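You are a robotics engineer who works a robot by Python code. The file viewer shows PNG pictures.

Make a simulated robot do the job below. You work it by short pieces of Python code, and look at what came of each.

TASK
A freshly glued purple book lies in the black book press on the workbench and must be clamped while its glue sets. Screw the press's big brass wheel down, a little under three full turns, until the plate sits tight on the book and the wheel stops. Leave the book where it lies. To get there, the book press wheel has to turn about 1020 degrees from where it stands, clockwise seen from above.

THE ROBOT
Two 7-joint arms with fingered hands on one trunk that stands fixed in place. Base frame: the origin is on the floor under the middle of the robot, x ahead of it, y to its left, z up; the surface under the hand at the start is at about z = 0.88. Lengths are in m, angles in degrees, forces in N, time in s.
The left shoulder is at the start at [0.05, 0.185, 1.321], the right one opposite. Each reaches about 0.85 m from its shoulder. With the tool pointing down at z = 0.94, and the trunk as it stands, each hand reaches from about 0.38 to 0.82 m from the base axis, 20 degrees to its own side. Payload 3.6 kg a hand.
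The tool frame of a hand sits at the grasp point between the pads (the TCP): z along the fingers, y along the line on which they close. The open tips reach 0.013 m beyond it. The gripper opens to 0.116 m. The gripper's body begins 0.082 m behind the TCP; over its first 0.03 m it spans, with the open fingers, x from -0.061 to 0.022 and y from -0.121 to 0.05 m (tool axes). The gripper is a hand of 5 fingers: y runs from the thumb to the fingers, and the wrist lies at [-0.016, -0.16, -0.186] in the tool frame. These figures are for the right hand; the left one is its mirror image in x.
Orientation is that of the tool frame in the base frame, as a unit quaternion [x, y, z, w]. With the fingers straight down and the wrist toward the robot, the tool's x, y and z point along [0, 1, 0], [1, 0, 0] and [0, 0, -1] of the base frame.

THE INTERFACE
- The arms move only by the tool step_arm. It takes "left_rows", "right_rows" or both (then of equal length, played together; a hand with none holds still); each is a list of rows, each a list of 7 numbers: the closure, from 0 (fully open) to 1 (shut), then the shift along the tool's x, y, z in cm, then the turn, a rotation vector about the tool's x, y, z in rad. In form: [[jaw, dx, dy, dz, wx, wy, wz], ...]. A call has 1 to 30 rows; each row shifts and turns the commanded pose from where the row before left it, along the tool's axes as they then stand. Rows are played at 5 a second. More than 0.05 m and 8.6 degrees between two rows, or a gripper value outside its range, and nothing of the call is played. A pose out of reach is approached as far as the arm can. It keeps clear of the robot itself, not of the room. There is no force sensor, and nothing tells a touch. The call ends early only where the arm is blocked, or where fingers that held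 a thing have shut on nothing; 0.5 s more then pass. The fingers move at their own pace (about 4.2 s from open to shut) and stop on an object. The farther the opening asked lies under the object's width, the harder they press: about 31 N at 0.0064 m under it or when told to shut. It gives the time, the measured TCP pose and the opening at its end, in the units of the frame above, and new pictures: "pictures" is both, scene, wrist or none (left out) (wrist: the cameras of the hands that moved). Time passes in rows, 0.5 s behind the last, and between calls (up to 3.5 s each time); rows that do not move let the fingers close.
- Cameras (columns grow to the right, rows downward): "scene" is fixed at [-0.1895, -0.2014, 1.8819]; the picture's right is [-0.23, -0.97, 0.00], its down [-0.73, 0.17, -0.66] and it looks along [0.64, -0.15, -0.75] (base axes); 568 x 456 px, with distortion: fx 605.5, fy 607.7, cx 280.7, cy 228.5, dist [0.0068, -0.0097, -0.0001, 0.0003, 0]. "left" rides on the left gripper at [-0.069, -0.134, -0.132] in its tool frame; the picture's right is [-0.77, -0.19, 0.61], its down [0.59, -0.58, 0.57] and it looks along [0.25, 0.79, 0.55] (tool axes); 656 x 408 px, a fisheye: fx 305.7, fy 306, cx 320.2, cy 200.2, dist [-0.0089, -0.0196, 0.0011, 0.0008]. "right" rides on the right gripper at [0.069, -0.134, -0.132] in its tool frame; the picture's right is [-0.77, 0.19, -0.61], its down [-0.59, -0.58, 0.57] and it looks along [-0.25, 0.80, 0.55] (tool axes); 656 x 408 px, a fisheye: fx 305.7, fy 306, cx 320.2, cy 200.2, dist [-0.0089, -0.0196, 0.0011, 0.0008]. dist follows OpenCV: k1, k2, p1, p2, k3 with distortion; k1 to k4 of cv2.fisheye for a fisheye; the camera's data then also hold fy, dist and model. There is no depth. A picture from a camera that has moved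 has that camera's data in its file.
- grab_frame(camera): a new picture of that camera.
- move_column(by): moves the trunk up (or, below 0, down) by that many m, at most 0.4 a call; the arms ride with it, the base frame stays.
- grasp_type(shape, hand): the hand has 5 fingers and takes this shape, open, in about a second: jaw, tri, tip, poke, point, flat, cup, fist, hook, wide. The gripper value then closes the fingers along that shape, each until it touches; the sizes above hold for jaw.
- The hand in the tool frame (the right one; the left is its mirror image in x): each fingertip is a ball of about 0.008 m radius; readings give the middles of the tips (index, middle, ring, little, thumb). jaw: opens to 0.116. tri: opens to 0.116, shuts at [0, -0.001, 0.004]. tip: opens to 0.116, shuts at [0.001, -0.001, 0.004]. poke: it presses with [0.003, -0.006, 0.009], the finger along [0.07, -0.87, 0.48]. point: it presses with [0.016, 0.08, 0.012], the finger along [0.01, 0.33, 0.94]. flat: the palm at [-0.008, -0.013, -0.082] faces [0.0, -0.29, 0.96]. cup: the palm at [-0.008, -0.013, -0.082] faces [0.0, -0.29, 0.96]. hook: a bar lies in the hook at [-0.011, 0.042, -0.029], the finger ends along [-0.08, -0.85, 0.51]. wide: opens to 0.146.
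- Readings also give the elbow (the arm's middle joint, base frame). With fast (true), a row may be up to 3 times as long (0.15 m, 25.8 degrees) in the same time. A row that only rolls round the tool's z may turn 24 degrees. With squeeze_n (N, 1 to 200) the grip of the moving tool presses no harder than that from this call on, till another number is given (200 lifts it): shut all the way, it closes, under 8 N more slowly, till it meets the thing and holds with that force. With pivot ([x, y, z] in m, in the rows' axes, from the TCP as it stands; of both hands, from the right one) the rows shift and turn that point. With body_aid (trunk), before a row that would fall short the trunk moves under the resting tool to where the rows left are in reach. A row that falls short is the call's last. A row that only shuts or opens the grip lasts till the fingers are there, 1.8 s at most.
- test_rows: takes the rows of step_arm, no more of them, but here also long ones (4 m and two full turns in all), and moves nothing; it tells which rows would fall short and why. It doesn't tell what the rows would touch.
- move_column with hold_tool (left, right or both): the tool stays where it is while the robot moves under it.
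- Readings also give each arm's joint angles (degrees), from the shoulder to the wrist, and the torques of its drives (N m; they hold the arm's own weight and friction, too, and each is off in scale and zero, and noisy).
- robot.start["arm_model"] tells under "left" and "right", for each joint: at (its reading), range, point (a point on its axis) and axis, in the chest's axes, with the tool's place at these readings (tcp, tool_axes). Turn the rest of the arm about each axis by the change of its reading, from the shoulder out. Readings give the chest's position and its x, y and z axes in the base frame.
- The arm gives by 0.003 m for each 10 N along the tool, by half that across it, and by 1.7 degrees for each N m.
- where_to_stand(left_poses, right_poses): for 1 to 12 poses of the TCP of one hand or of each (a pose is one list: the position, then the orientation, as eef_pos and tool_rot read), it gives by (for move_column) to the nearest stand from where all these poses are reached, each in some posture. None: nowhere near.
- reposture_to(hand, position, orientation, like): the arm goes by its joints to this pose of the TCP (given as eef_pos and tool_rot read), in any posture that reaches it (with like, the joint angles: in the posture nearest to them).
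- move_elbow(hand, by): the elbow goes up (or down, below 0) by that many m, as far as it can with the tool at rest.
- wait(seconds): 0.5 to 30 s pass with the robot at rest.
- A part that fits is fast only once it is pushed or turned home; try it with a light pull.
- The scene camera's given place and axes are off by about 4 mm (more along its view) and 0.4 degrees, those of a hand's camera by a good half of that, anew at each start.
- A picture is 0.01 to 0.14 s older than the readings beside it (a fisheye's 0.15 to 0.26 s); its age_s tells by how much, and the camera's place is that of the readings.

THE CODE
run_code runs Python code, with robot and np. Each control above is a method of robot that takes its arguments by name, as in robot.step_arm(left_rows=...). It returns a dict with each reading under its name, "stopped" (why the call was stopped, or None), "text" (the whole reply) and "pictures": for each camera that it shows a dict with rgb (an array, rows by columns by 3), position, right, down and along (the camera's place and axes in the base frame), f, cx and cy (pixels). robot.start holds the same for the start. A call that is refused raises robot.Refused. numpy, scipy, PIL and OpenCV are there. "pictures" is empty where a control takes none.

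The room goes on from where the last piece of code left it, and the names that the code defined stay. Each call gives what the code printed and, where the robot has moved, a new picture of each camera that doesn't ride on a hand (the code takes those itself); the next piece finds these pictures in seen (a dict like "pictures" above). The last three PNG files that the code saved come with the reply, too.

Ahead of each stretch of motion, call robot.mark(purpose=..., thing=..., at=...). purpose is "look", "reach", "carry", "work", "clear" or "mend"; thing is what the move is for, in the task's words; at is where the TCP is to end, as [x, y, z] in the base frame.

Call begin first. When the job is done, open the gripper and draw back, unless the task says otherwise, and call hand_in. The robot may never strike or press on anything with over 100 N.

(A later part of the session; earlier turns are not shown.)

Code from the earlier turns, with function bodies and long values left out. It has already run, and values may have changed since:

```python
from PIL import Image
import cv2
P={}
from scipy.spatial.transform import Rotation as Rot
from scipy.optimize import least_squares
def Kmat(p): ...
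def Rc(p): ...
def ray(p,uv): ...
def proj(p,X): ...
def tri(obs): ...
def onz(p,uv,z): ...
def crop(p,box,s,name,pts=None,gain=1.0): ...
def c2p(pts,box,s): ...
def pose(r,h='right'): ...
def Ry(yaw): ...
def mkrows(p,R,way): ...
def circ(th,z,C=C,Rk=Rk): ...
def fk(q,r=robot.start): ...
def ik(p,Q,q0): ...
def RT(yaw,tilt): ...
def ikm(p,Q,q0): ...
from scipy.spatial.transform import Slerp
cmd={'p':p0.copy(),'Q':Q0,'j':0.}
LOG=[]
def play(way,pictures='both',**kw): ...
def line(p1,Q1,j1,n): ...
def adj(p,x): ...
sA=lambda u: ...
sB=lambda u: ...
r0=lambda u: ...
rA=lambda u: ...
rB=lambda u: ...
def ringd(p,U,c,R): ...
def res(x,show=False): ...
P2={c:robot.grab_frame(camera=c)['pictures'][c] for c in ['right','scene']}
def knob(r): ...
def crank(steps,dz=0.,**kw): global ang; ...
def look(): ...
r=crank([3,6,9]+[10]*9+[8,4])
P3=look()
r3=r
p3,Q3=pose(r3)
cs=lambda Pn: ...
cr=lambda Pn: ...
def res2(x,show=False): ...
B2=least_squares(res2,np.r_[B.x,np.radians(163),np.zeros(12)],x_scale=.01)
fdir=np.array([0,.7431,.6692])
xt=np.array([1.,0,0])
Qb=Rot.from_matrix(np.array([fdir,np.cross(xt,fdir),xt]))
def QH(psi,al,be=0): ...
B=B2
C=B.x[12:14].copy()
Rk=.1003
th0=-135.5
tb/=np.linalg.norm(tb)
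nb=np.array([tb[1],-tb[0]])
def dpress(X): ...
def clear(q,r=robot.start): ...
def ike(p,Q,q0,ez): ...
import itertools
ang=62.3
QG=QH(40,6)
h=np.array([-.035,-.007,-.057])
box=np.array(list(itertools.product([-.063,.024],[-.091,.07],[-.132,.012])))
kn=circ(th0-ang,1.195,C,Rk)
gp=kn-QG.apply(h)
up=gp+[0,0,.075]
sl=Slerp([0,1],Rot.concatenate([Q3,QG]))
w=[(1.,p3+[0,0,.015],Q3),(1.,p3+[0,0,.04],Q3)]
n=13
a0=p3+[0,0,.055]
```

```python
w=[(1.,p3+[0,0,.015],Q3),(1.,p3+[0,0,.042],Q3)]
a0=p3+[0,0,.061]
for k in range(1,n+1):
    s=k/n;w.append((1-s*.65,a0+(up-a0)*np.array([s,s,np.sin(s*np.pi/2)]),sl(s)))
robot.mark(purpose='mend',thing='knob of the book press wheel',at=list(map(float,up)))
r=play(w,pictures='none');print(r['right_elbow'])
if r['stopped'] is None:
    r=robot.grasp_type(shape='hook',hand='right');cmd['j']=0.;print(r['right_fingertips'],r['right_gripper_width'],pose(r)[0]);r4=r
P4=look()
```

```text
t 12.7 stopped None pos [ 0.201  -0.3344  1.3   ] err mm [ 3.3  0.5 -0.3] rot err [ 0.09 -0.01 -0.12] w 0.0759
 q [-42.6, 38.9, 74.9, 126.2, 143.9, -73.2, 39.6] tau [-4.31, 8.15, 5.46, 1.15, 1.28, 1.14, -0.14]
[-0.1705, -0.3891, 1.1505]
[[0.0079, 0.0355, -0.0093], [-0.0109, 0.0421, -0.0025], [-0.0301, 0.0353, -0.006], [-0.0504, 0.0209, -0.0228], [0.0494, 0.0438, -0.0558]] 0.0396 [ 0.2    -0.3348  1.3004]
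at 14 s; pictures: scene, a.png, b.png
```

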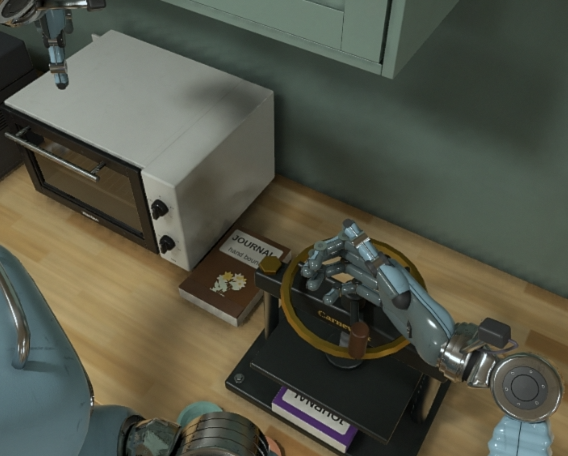

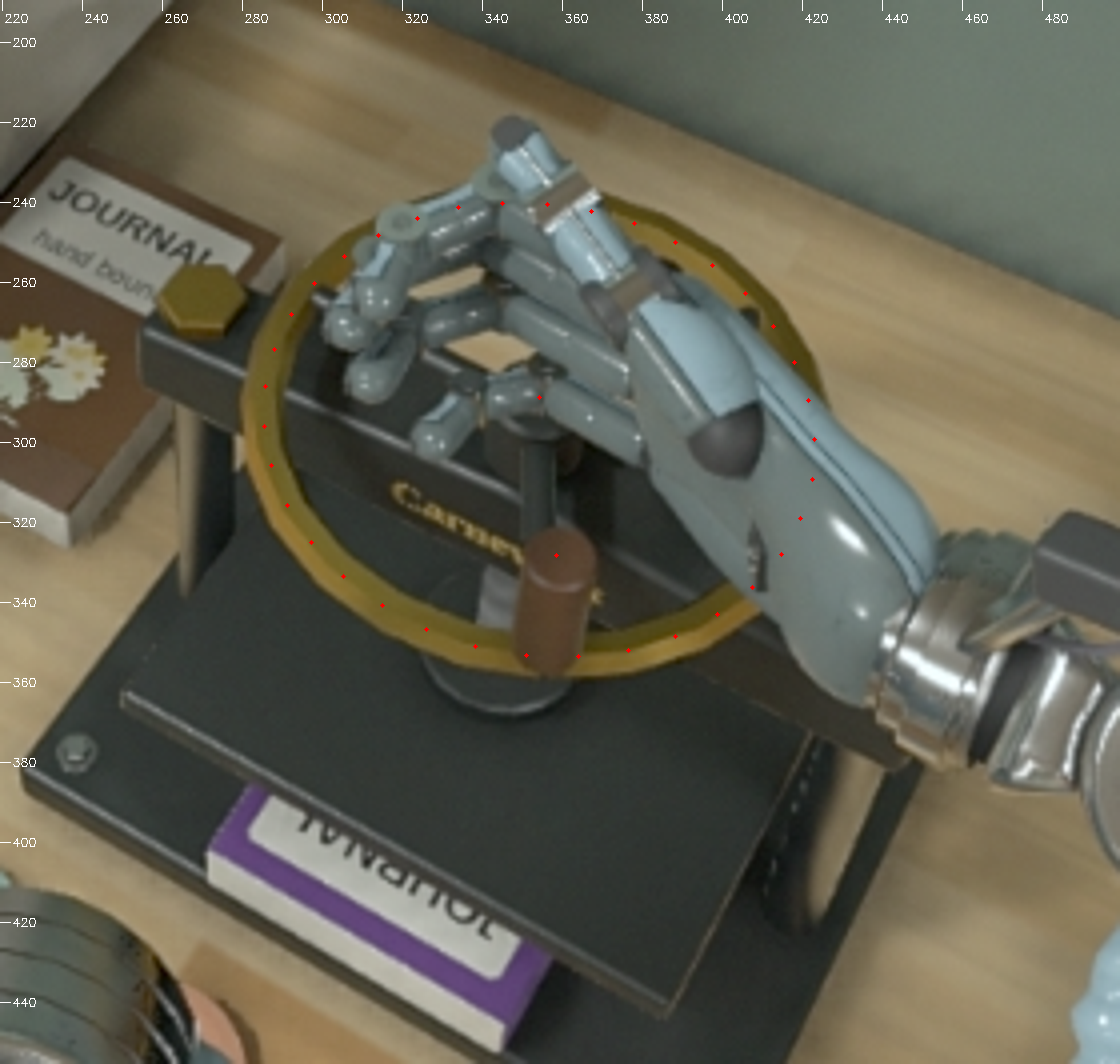

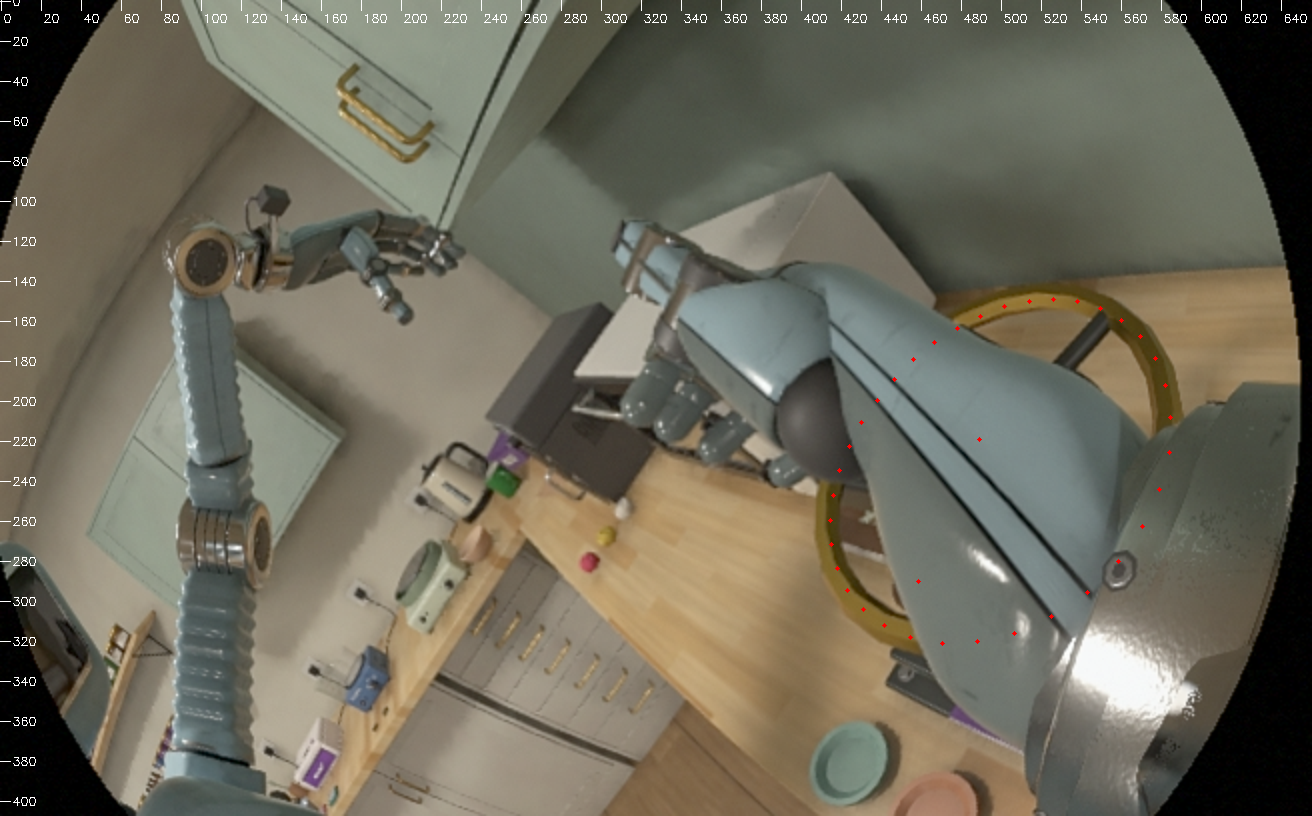

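```python
p4,Q4=pose(r4)
def ontool(cam,u,x,p,Q):
    o=Q.inv().apply(cam['position']-p);d=Q.inv().apply(ray(cam,u));return o+d*(x-o[0])/d[0]
for n_,u,x in [('l tip',(433,438),-.0504),('l dip',(468,392),-.051),('l pip',(545,388),-.052),('l base',(640,440),-.053),('r tip',(368,378),-.030),('r dip',(412,325),-.030),('r pip',(502,303),-.031),('r base',(625,368),-.031),('i tip',(378,297),.008),('i dip',(397,221),.017),('i pip',(492,182),.017),('palm edge',(650,480),-.055),('palm edge',(720,568),-.055),('palm edge',(785,635),-.055)]:
    print(n_,(1000*ontool(cs(P4),c2p(u,(220,190),4),x,p4,Q4)).round(1))
M=[p4+Q4.apply(h)+[0,0,dz] for dz in np.arange(-.035,.022,.007)]
crop(P4['scene'],(290,205,470,380),6,'a.png',gain=1.4,pts=proj(cs(P4),np.r_[M,p4+Q4.apply(r4['right_fingertips'])]))
```

```text
l tip [-50.4  21.6 -20.9]
l dip [-51.   37.2 -36.3]
l pip [-52.   33.3 -60.6]
l base [-53.    6.5 -83.7]
r tip [-30.   34.   -3.7]
r dip [-30.   51.4 -22.1]
r pip [-31.   53.8 -52.2]
r base [-31.   18.2 -81.8]
i tip [ 8.  32.8 -8.3]
i dip [ 17.   53.4 -19.4]
i pip [ 17.   61.5 -51.4]
palm edge [-55.   -7.7 -82.5]
palm edge [-55.  -44.  -92.6]
palm edge [ -55.   -70.9 -103.1]
at 14 s; pictures: a.png
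```

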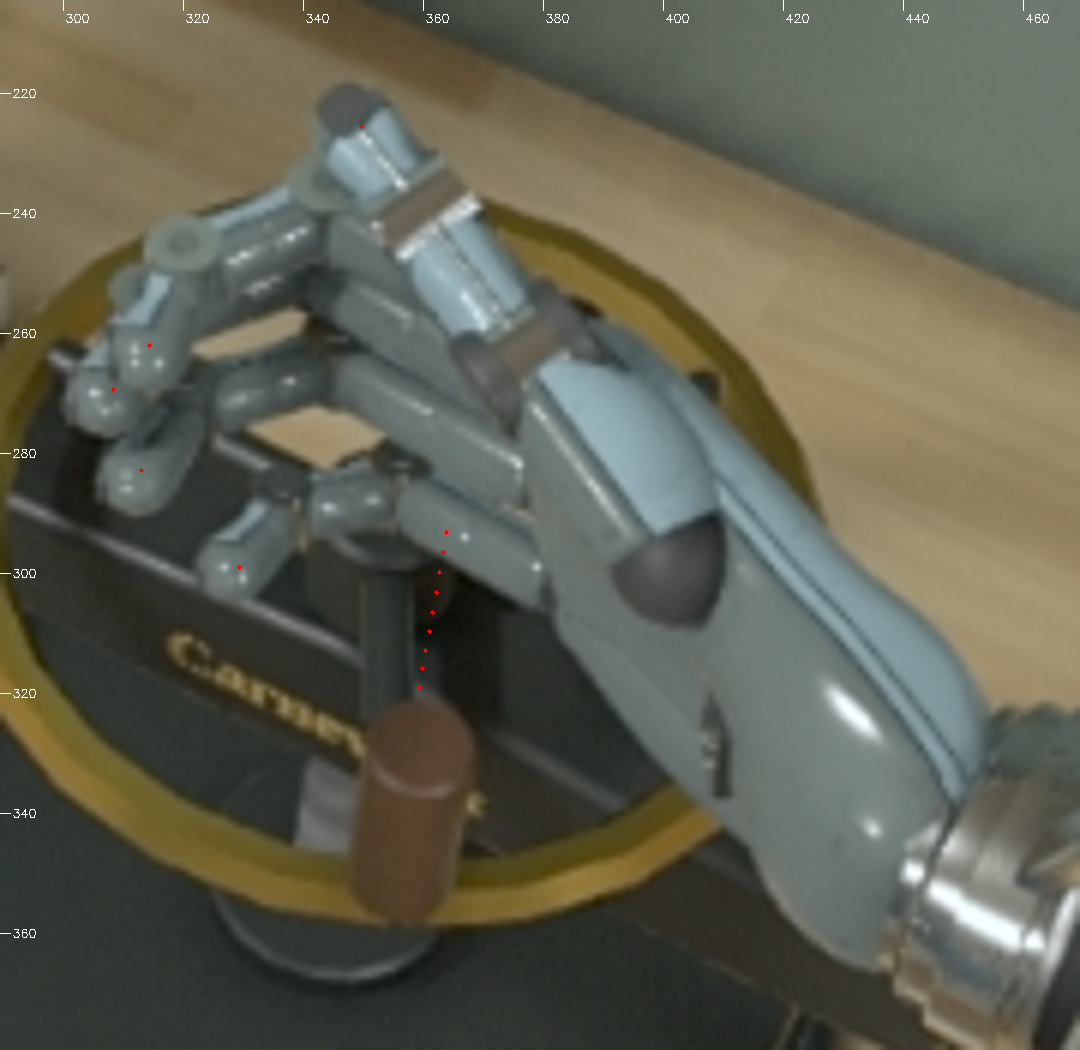

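```python
h=np.array([-.0385,-.009,-.063]);gp=kn-QG.apply(h);print(gp)
robot.mark(purpose='reach',thing='knob of the book press wheel',at=list(map(float,gp)))
r=play(line(gp,QG,0.4,8),pictures='none');r5=r;print(r['right_elbow'],r['right_fingertips'],clear(np.array(r['right_joint angles']),r))
def zoom(Pn,r,name='b.png'):
    p,Q=pose(r);u=proj(cs(Pn),p+Q.apply(h)).astype(int);b=(u[0]-70,u[1]-75,u[0]+80,u[1]+55)
    crop(Pn['scene'],b,7,name,gain=1.4,pts=proj(cs(Pn),p+Q.apply(r['right_fingertips'])));return b
P5=look();print(zoom(P5,r))
```

```text
[ 0.2002 -0.3288  1.2282]
t 16.4 stopped None pos [ 0.2024 -0.329   1.2279] err mm [ 2.2 -0.2 -0.3] rot err [ 0.26 -0.18 -0.18] w 0.0237
 q [-40.5, 30.2, 65.4, 125.8, 137.0, -76.6, 31.0] tau [-4.73, 7.94, 5.71, 3.4, 1.42, 1.03, -0.15]
[-0.1717, -0.3543, 1.1121] [[0.0066, 0.0069, -0.022], [-0.0107, 0.0102, -0.0161], [-0.0298, 0.0031, -0.0204], [-0.0472, -0.0063, -0.0371], [0.0467, 0.0462, -0.0569]] 0.11384166085509569
(np.int64(286), np.int64(261), np.int64(436), np.int64(391))
at 16 s; pictures: scene, a.png, b.png
```

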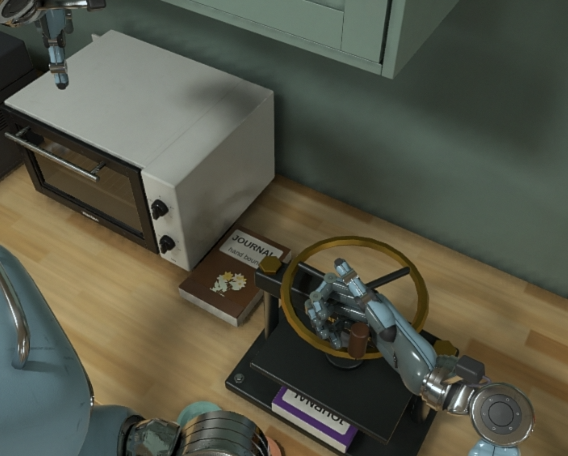

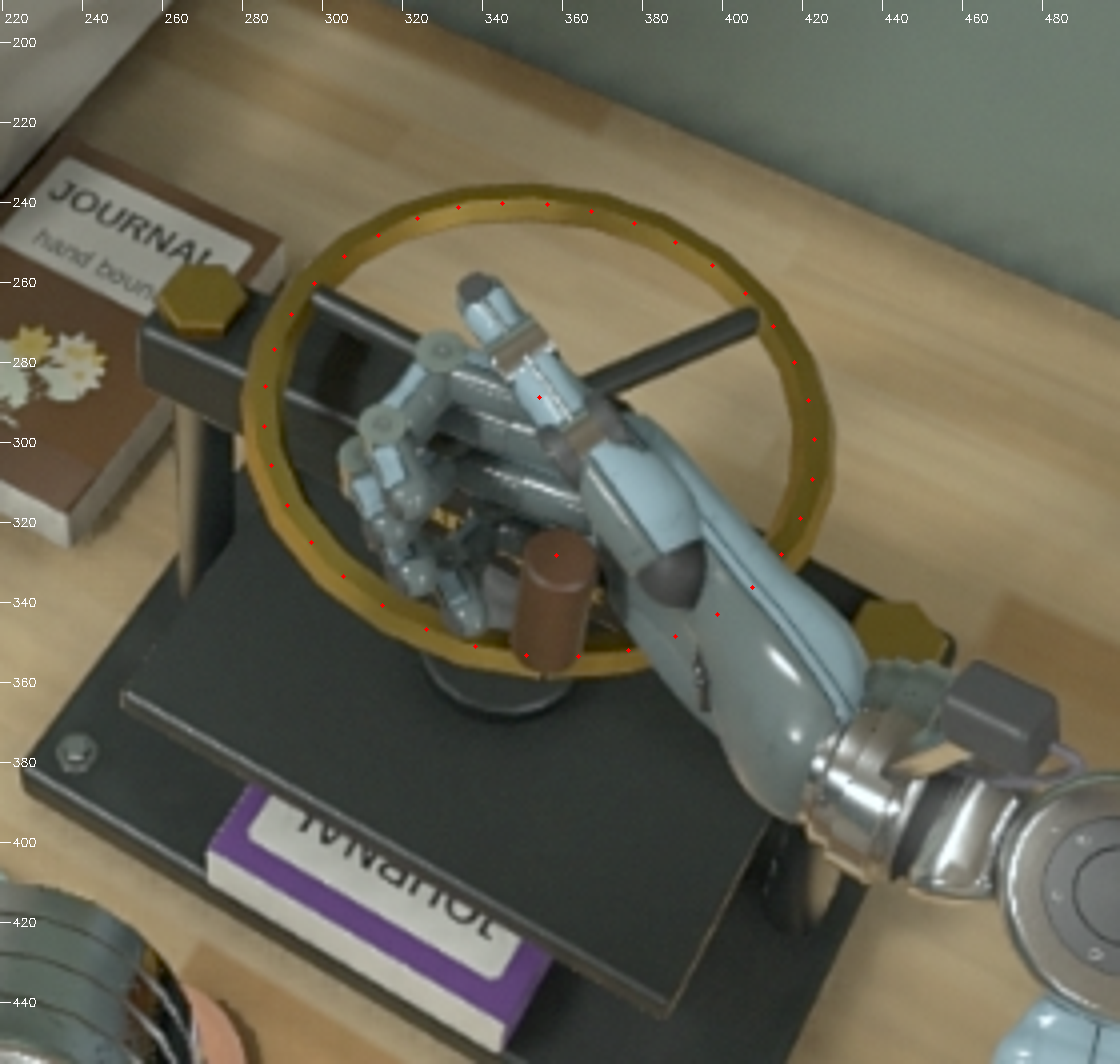

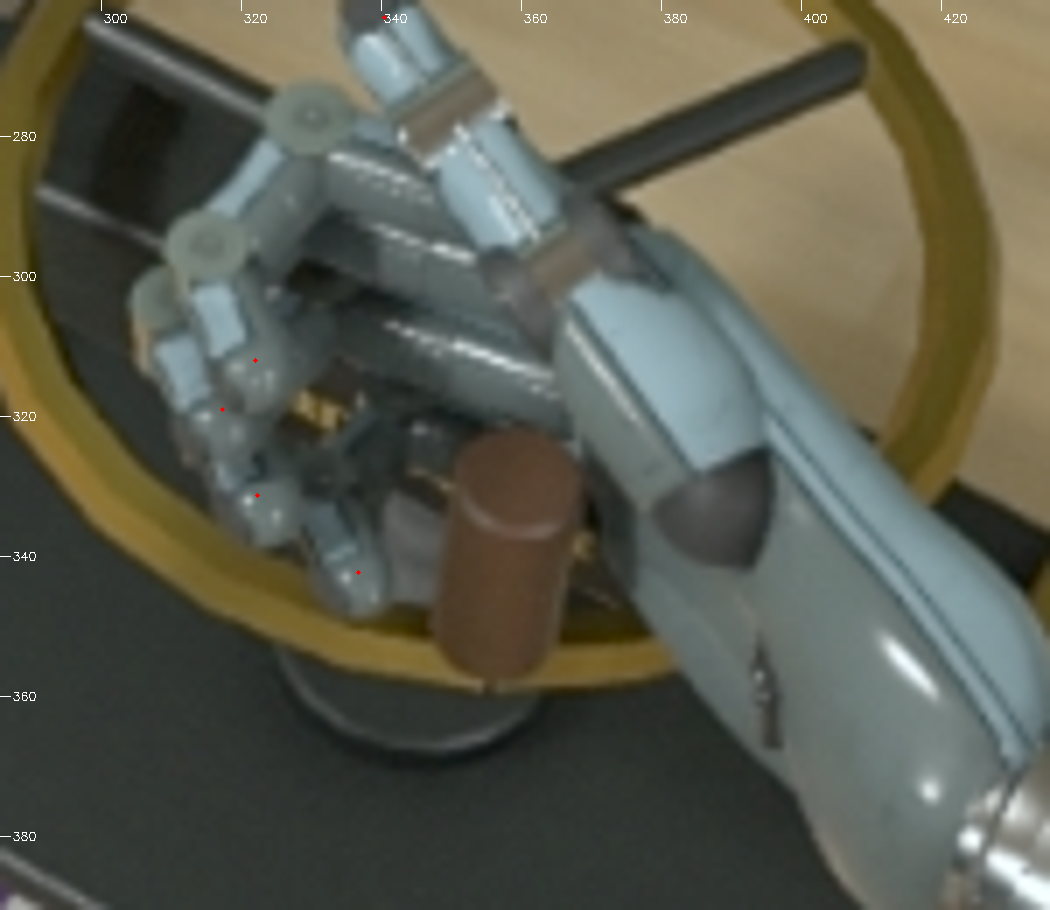

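```python
p5,Q5=pose(r5)
J5={}
for n_,u,x in [('i tip',(252,378),.0066),('i dip',(207,246),.016),('i pip',(308,118),.017),('m dip',(165,300),-.002),('l dip',(325,470),-.040),('l tip',(355,585),-.047)]:
    J5[n_]=1000*ontool(cs(P5),c2p(u,(286,261),7)+[.4,-1.6],x,p5,Q5)[1:];print(n_,J5[n_].round(1))
J4={}
for n_,u,x in [('i tip',(148,357),.008),('i dip',(182,245),.017),('i pip',(325,180),.018),('l dip',(280,478),-.042),('l pip',(400,465),-.042)]:
    J4[n_]=1000*ontool(cs(P4),c2p(u,(290,205),6)+[.4,-1.6],x,p4,Q4)[1:];print(n_,J4[n_].round(1))
for J in (J4,J5):
    for a,b in [('i pip','i dip'),('i dip','i tip')]:
        d=J[b]-J[a];print(a,b,np.hypot(*d).round(1),np.degrees(np.arctan2(d[1],d[0])).round(1))
print('knob in tool',Q5.inv().apply(kn-p5))
```

```text
i tip [  5.5 -21.5]
i dip [ 29.5 -19.2]
i pip [ 53.5 -44.4]
m dip [ 33.1 -11.3]
l dip [ 15.1 -36.7]
l tip [ -6.7 -36.8]
i tip [34.8 -9.4]
i dip [ 54.5 -21.6]
i pip [ 63.5 -54. ]
l dip [ 37.8 -36.7]
l pip [ 34.7 -62. ]
i pip i dip 33.6 105.5
i dip i tip 23.2 148.4
i pip i dip 34.7 133.6
i dip i tip 24.2 -174.5
knob in tool [-0.038  -0.0112 -0.0631]
at 16 s; pictures: none, as the robot has not moved
```

```python
T4=np.array(r4['right_fingertips'])[:,1:]*1000;T5=np.array(r5['right_fingertips'])[:,1:]*1000
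def fing(m,L,a):
    a=np.radians(a);return np.r_[[m],m+np.cumsum(np.c_[L*np.cos(a),L*np.sin(a)],0)]
obs={0:dict(p0=(63.5,-54),d0=(54.5,-21.6),p1=(53.5,-44.4),d1=(29.5,-19.2),L=48,a=40),2:dict(p0=(55,-54),d0=(52.5,-24),L=48,a=40),3:dict(p0=(34.5,-62.3),d0=(38,-37.3),d1=(15.1,-36.7),L=42,a=41)}
def rs(x):
    o=[]
    for i,(k,ob) in enumerate(obs.items()):
        y=x[3+8*i:11+8*i];A=fing(y[:2],y[2:5],y[5:]);Bq=fing(y[:2],y[2:5],y[5:]+.4*x[:3])
        o+=list((A[3]-T4[k])*3)+list((Bq[3]-T5[k])*3)+[(y[2]-ob['L'])/4,(y[5]-ob['a'])/3]
        for n_,X in (('p0',A[1]),('d0',A[2]),('p1',Bq[1]),('d1',Bq[2])):
            if n_ in ob:o+=list((X-ob[n_])/1.3)
    return o
F=least_squares(rs,np.r_[40,70,95,[24,-85,48,33,23,40,105,148],[19,-84,47,30,25,40,94,135],[2,-90,42,25,23,41,82,138]]);print(F.x.round(1),F.cost)
def FG(i,j): y=F.x[3+8*i:11+8*i];return fing(y[:2],y[2:5],y[5:]+j*F.x[:3])
im=np.full((1000,1200,3),255,np.uint8)
for k,j in enumerate([.7,.8,.9,1.]):
    o=np.array([(k%2)*600+250,(k//2)*500-20]);f_=lambda X:tuple(map(int,o+np.array([X[0],-X[1]])*5))
    for g_ in range(-40,61,10):cv2.line(im,f_((g_,-100)),f_((g_,-15)),(210,210,210));cv2.putText(im,str(g_),f_((g_,-14)),0,.4,(0,0,0))
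    for g_ in range(-100,-19,10):cv2.line(im,f_((-40,g_)),f_((60,g_)),(210,210,210));cv2.putText(im,str(g_),f_((-48,g_)),0,.4,(0,0,0))
    for i,col in ((1,(0,0,255)),(2,(0,180,0))):
        ov=im.copy();X=FG(i,j)
        for a,b in zip(X[:-1],X[1:]):cv2.line(ov,f_(a),f_(b),col,80)
        im=cv2.addWeighted(im,.65,ov,.35,0)
    cv2.line(im,f_((-13-30*.96,-82-30*.29)),f_((-13+30*.96,-82+30*.29)),(0,0,0),2)
    cv2.circle(im,f_((5,-63)),55,(255,0,0),2);cv2.putText(im,'j=%.1f'%j,f_((-35,-25)),0,.8,(0,0,0),2)
Image.fromarray(im).save('a.png')
```

```text
[ 43.1  69.6 117.1  18.9 -84.2  52.8  34.1  21.8  34.1 105.8 143.8  20.5 -84.9  46.6  30.1  25.3  41.3  95.2 133.8  12.3 -90.4  36.4  25.   22.9  47.   89.6
 136.6] 15.5966848089234
at 16 s; pictures: a.png
```

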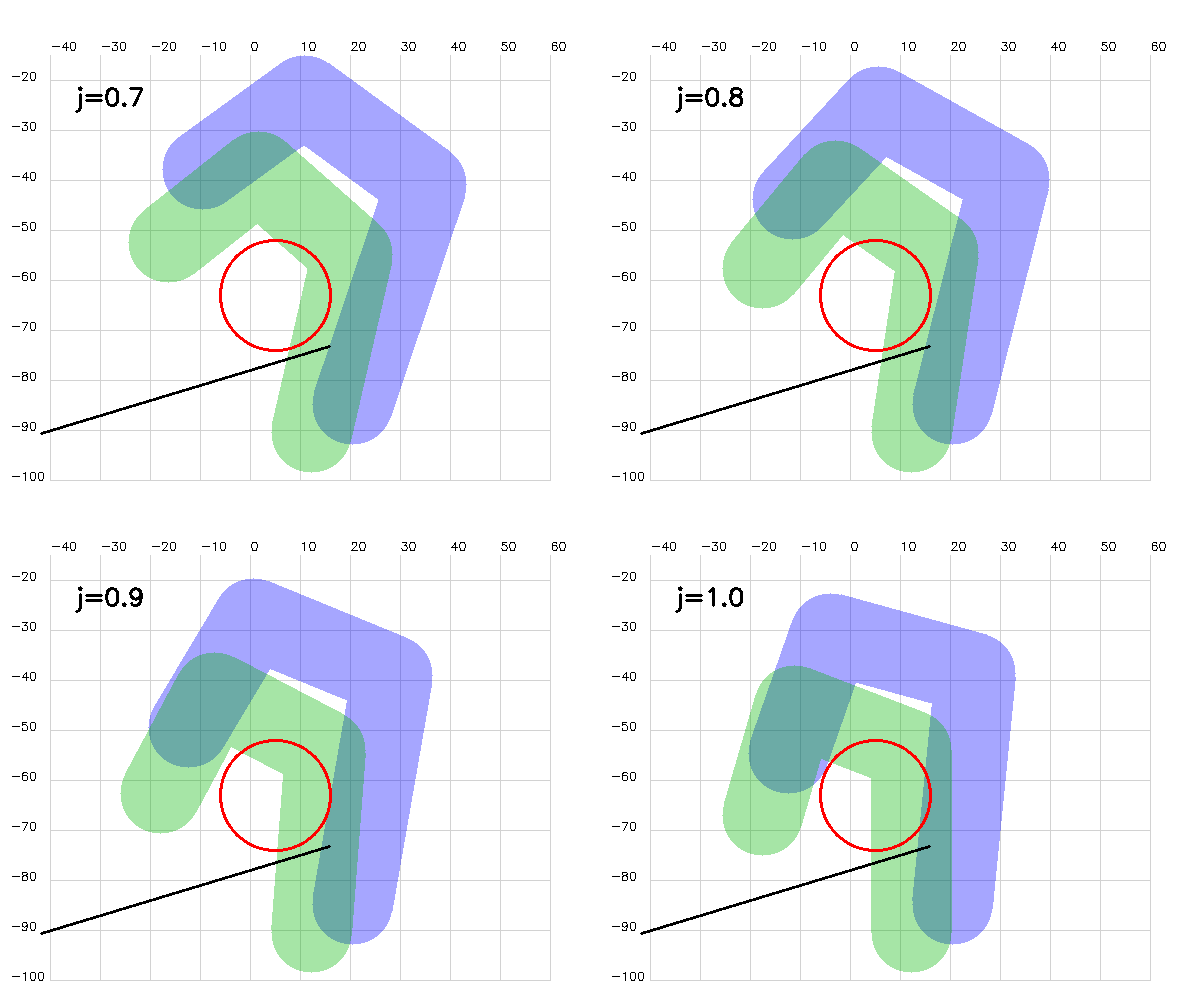

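```python
h=np.array([-.0380,.000,-.065]);gp=kn-QG.apply(h);print(gp)
robot.mark(purpose='reach',thing='knob of the book press wheel',at=list(map(float,gp)))
r=play(line(gp,QG,0.58,3)+[(1.,gp,QG)],pictures='none');r6=r;print(r['right_elbow'],r['right_fingertips'])
p,Q=pose(r);print('knob in tool',Q.inv().apply(kn-p))
P6=look();print(zoom(P6,r))
```

```text
[ 0.1912 -0.3265  1.2282]
t 18.1 stopped None pos [ 0.1954 -0.3271  1.2295] err mm [ 4.2 -0.6  1.3] rot err [-0.35 -0.66  0.61] w 0.0151
 q [-41.0, 29.4, 66.3, 126.2, 138.0, -77.9, 30.1] tau [-5.41, 6.6, 4.65, 3.69, 1.69, -0.04, 0.03]
[-0.1759, -0.3488, 1.1113] [[0.0068, -0.0049, -0.0337], [-0.0109, -0.002, -0.0278], [-0.0277, -0.0097, -0.0331], [-0.0473, -0.0107, -0.0442], [0.0397, 0.0473, -0.0575]]
knob in tool [-0.0399 -0.0052 -0.0641]
(np.int64(286), np.int64(258), np.int64(436), np.int64(388))
at 18 s; pictures: scene, a.png, b.png
```

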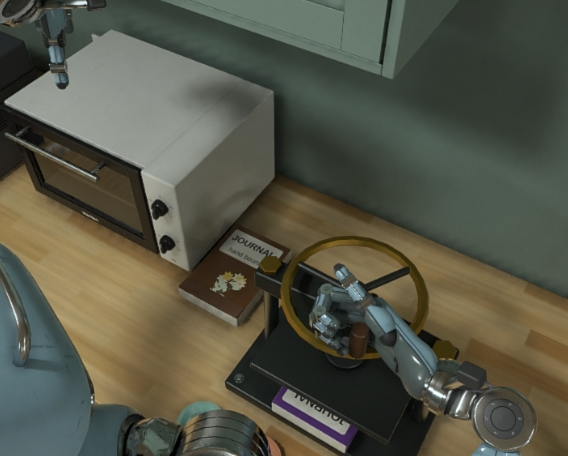

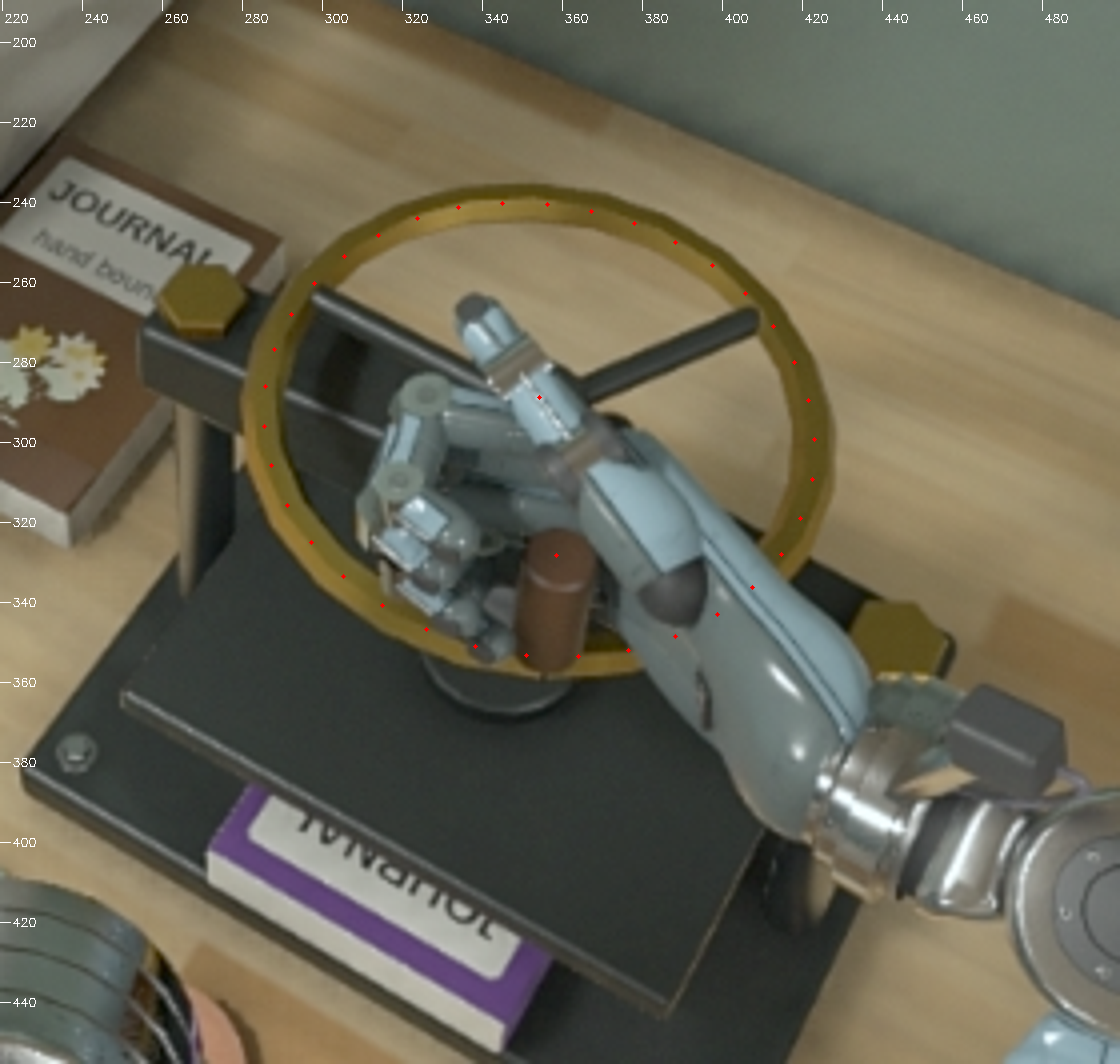

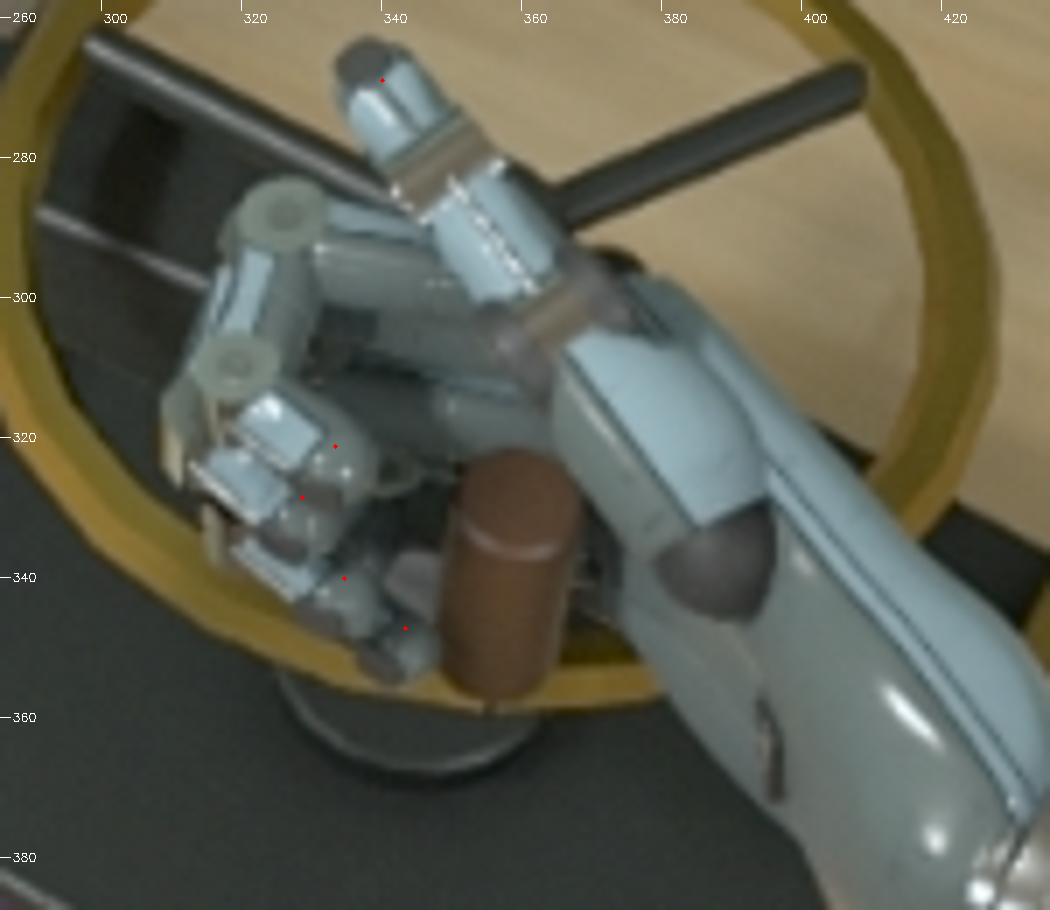

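```python
g_=robot.grab_frame(camera='scene');print(g_['text']);print(g_.keys())
zoom(g_['pictures'],r6,'a.png')
g2=robot.grab_frame(camera='right');crop(g2['pictures']['right'],(280,140,520,360),4,'b.png',gain=1.4)
```

```text
taken
dict_keys(['stopped', 'text', 'taken', 'pictures'])
at 18 s; pictures: a.png, b.png
```

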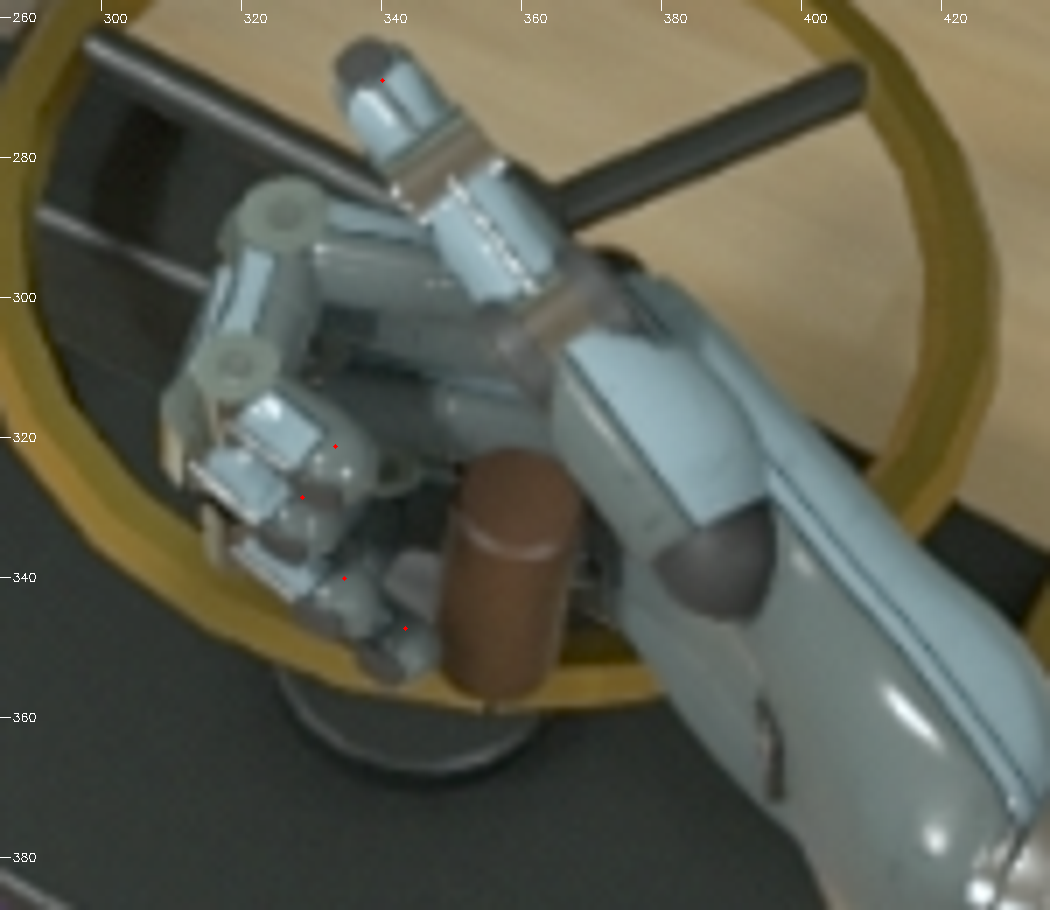

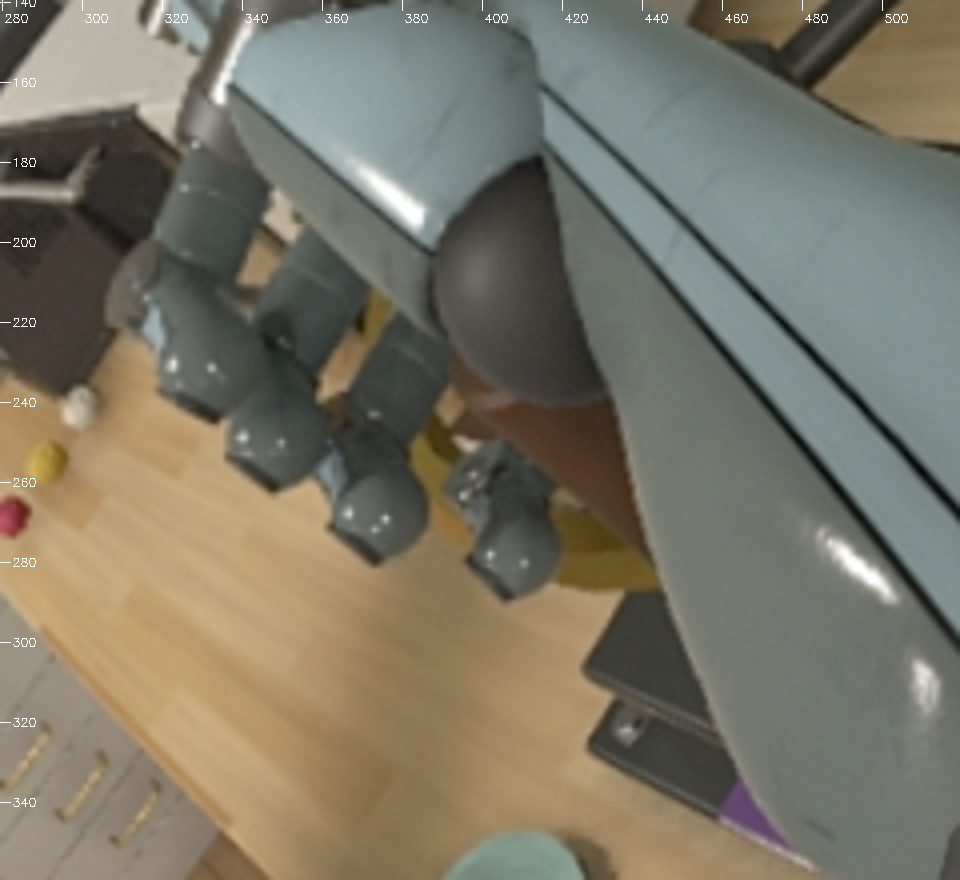

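```python
def crankh(steps,h1,j=1.0,**kw):
    global ang,h
    a=ang+np.cumsum(steps);w=[]
    for k,b in enumerate(a):
        hh=h+(h1-h)*min(1,(k+1)/3);w.append((j,circ(th0-b,1.195,C,Rk)-QG.apply(hh),QG))
    t=robot.test_rows(right_rows=mkrows(cmd['p'],cmd['Q'],w))['text'].split('\n')[0]
    if 'every row' not in t: print(t);return None
    robot.mark(purpose='work',thing='book press wheel',at=list(map(float,w[-1][1])))
    r=play(w,pictures='none',**kw);ang=float(a[-1]);h=h1
    print(r['right_elbow'],r['right_fingertips'],'clear',clear(np.array(r['right_joint angles']),r));return r
r=crankh([0,1,2,4,6,7,7,7,7,4],np.array([-.0385,-.006,-.069]));r7=r
P7=look();print(zoom(P7,r));crop(P7['right'],(280,140,520,360),4,'c.png',gain=1.4)
```

```text
t 21.2 stopped stopped in row 10 (right hand): the held thing left the tool; the commanded pose is now the measured one pos [ 0.2483 -0.2679  1.2287] err mm [ 1.3 -3.8  0.7] rot err [-0.48 -0.11 -0.1 ] w 0.0029
 q [-37.6, 31.1, 56.8, 137.7, 127.1, -64.0, 38.5] tau [-2.77, 6.28, 3.86, 3.91, 1.26, 1.06, -0.1]
[-0.1605, -0.3581, 1.1037] [[0.0078, -0.0127, -0.0568], [-0.0114, -0.013, -0.0556], [-0.0286, -0.0208, -0.053], [-0.0475, -0.0199, -0.0518], [0.0397, 0.0473, -0.0575]] clear 0.08039908608050733
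(np.int64(236), np.int64(237), np.int64(386), np.int64(367))
at 21 s; pictures: scene, a.png, b.png, c.png
```

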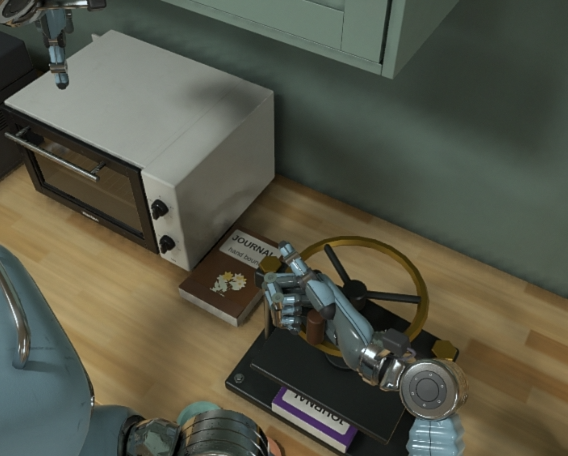

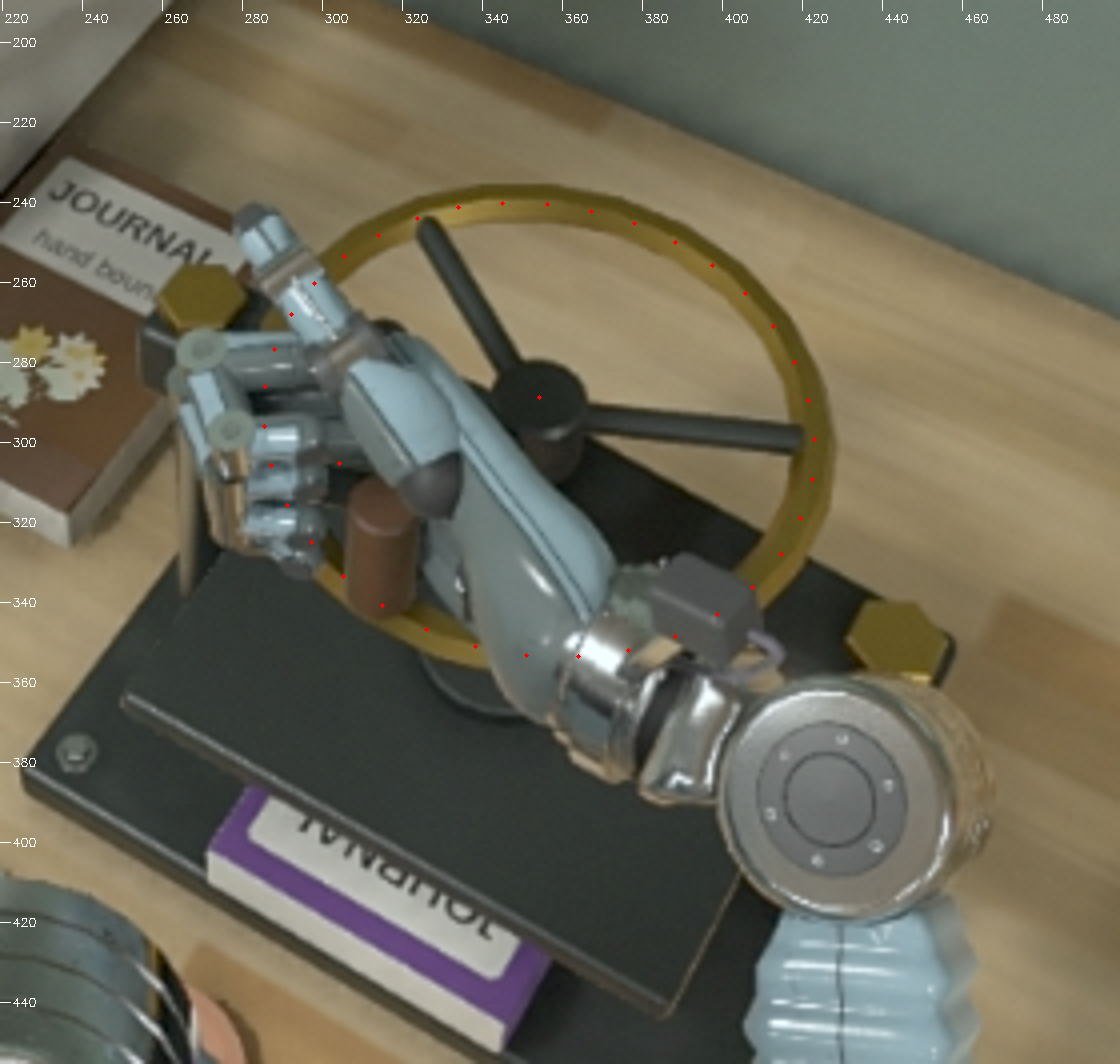

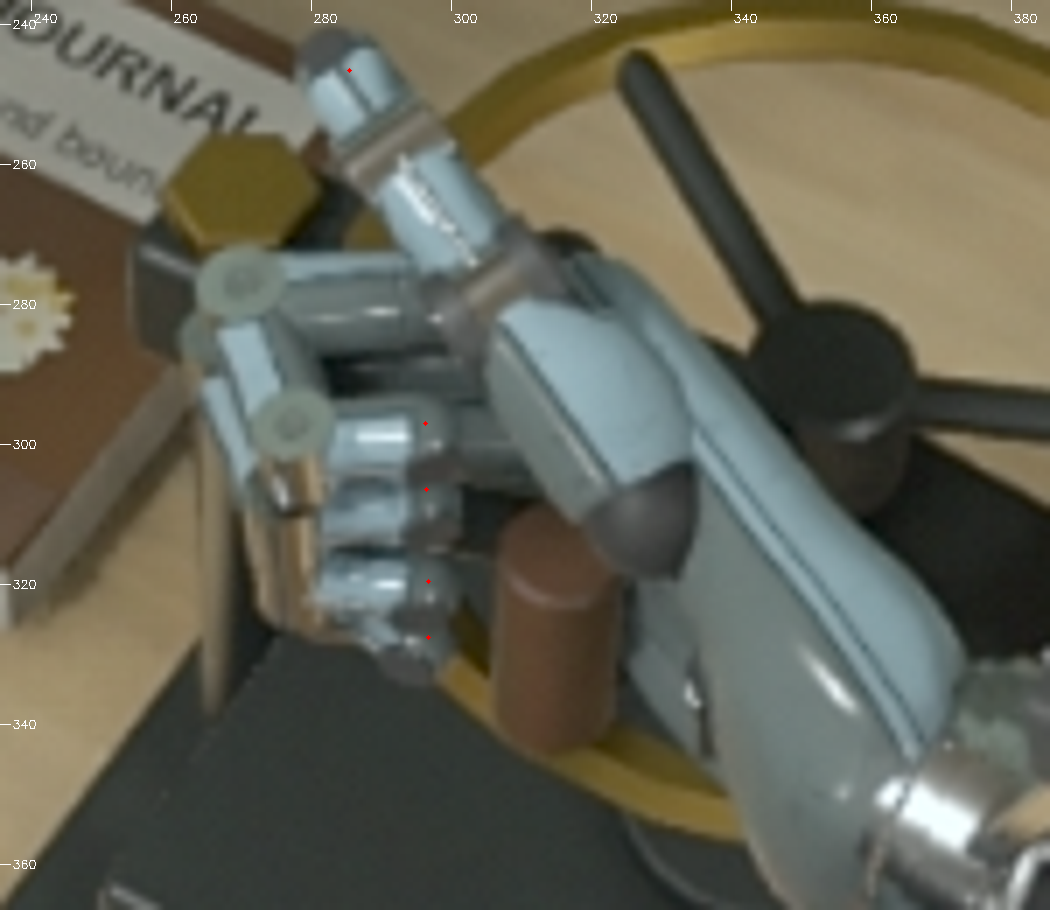

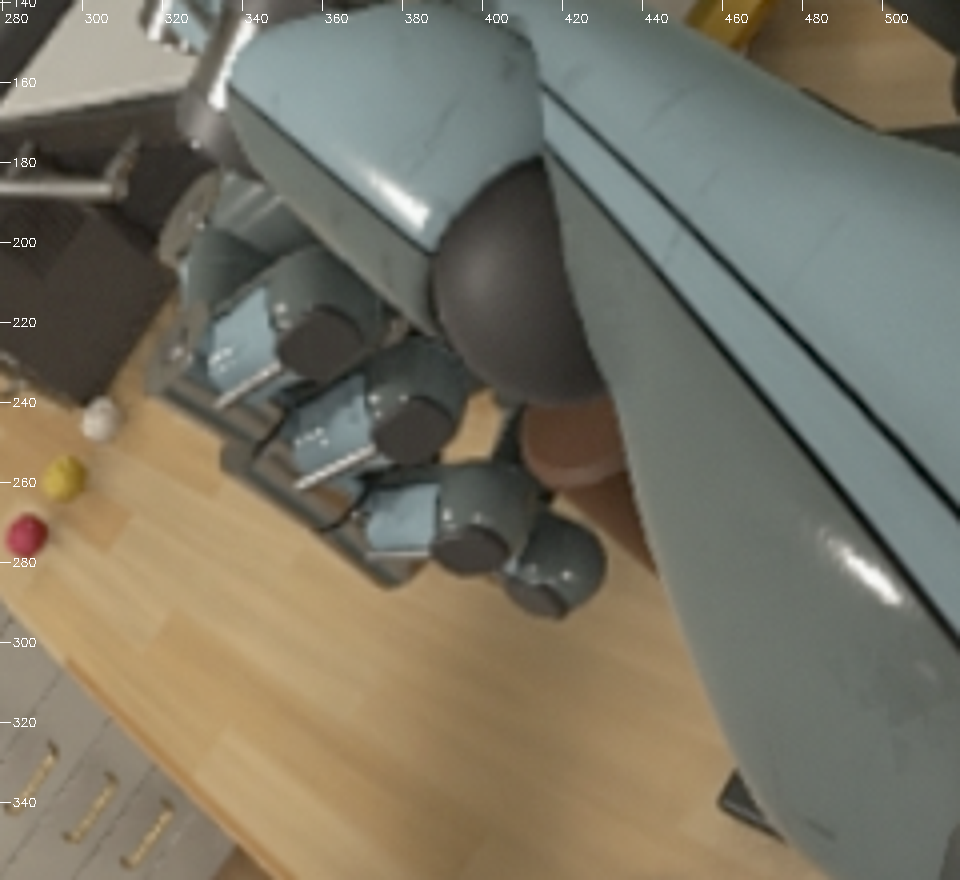

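```python
p7,Q7=pose(r7);cmd.update(p=p7.copy(),Q=Q7,j=1.0)
def wang(X): return np.degrees(np.arctan2(X[1]-C[1],X[0]-C[0]))
for u in [(428,225),(797,437)]:
    X=onz(cs(P7),c2p(u,(220,190),4),B.x[14]);print('spoke',wang(X),wang(X)%120)
X=onz(cs(P7),c2p((558,552),(236,237),7),B.x[18]);print('knob',wang(X),Q7.inv().apply(circ(wang(X),1.195,C,Rk)-p7))
tipT=np.array([.016,.0775,.0045])
for yaw,tilt in [(10,-15),(20,-15),(30,-15),(40,-15),(20,-19),(30,-19),(30,-10)]:
    Q=RT(yaw,tilt);W=[circ(20-15*k,1.135,C,.077)-Q.apply(tipT) for k in range(26)]
    way=[(0,p7+[0,0,.07],Q7),(0,W[0]+[0,0,.07],Q)]+[(0,w,Q) for w in W]
    print(yaw,tilt,Q.apply([.01,.33,.94]),robot.test_rows(right_rows=mkrows(p7,Q7,way))['text'].split('\n')[0])
    qs=np.array([ike(w,Q,np.array(r3['right_joint angles']),1.21) for w in W[::2]]);print(qs.min(0).round(),qs.max(0).round())
    E=np.array([fk(q)[2][5] for q in qs]);print(E.min(0).round(2),E.max(0).round(2),'to cabinet corner',np.linalg.norm(E-[.375,-.474,1.45],axis=1).min())
```

```text
spoke 8.557457451375482 8.557457451375482
spoke -109.68314942005122 10.316850579948778
knob 128.8313848332207 [-0.0417 -0.0238 -0.0765]
10 -15 [ 0.0726  0.023  -0.9934] every row is in reach
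[-52.  46.  60. 110.  90. -97. -23.] [-25.  66.  86. 143. 105. -92.   8.]
[ 0.03 -0.56  1.38] [ 0.19 -0.41  1.38] to cabinet corner 0.203406355726009
20 -15 [ 0.0675  0.0352 -0.9934] every row is in reach
[ -49.   50.   57.  102.   93. -102.  -34.] [-21.  68.  83. 137. 108. -93.  -5.]
[ 0.05 -0.59  1.38] [ 0.2  -0.44  1.38] to cabinet corner 0.19287327150816175
30 -15 [ 0.0604  0.0464 -0.9934] every row is in reach
[ -45.   54.   53.   94.   95. -108.  -45.] [-15.  69.  80. 130. 110. -95. -17.]
[ 0.07 -0.62  1.38] [ 0.22 -0.47  1.38] to cabinet corner 0.18019606086079448
40 -15 [ 0.0514  0.0562 -0.9934] every row is in reach
[ -41.   58.   48.   85.   94. -114.  -55.] [ -7.  70.  77. 124. 112. -98. -27.]
[ 0.09 -0.64  1.38] [ 0.24 -0.49  1.38] to cabinet corner 0.1676472438561677
20 -19 [ 0.0022  0.0114 -0.9962] every row is in reach
[ -46.   53.   54.  101.   90. -107.  -32.] [-15.  69.  83. 136. 107. -99.  -1.]
[ 0.06 -0.59  1.39] [ 0.22 -0.43  1.39] to cabinet corner 0.1728494113607261
30 -19 [ 0.0002  0.0117 -0.9962] every row is in reach
[ -42.   56.   51.   94.   91. -112.  -42.] [  -9.   70.   80.  130.  108. -101.  -13.]
[ 0.08 -0.61  1.39] [ 0.23 -0.46  1.39] to cabinet corner 0.16007292637885137
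30 -10 [ 0.1351  0.0895 -0.983 ] every row is in reach
[ -49.   50.   56.   93.  100. -102.  -48.] [-22.  68.  80. 130. 113. -87. -22.]
[ 0.05 -0.63  1.36] [ 0.2  -0.48  1.36] to cabinet corner 0.20526881429860885
at 21 s; pictures: scene
```

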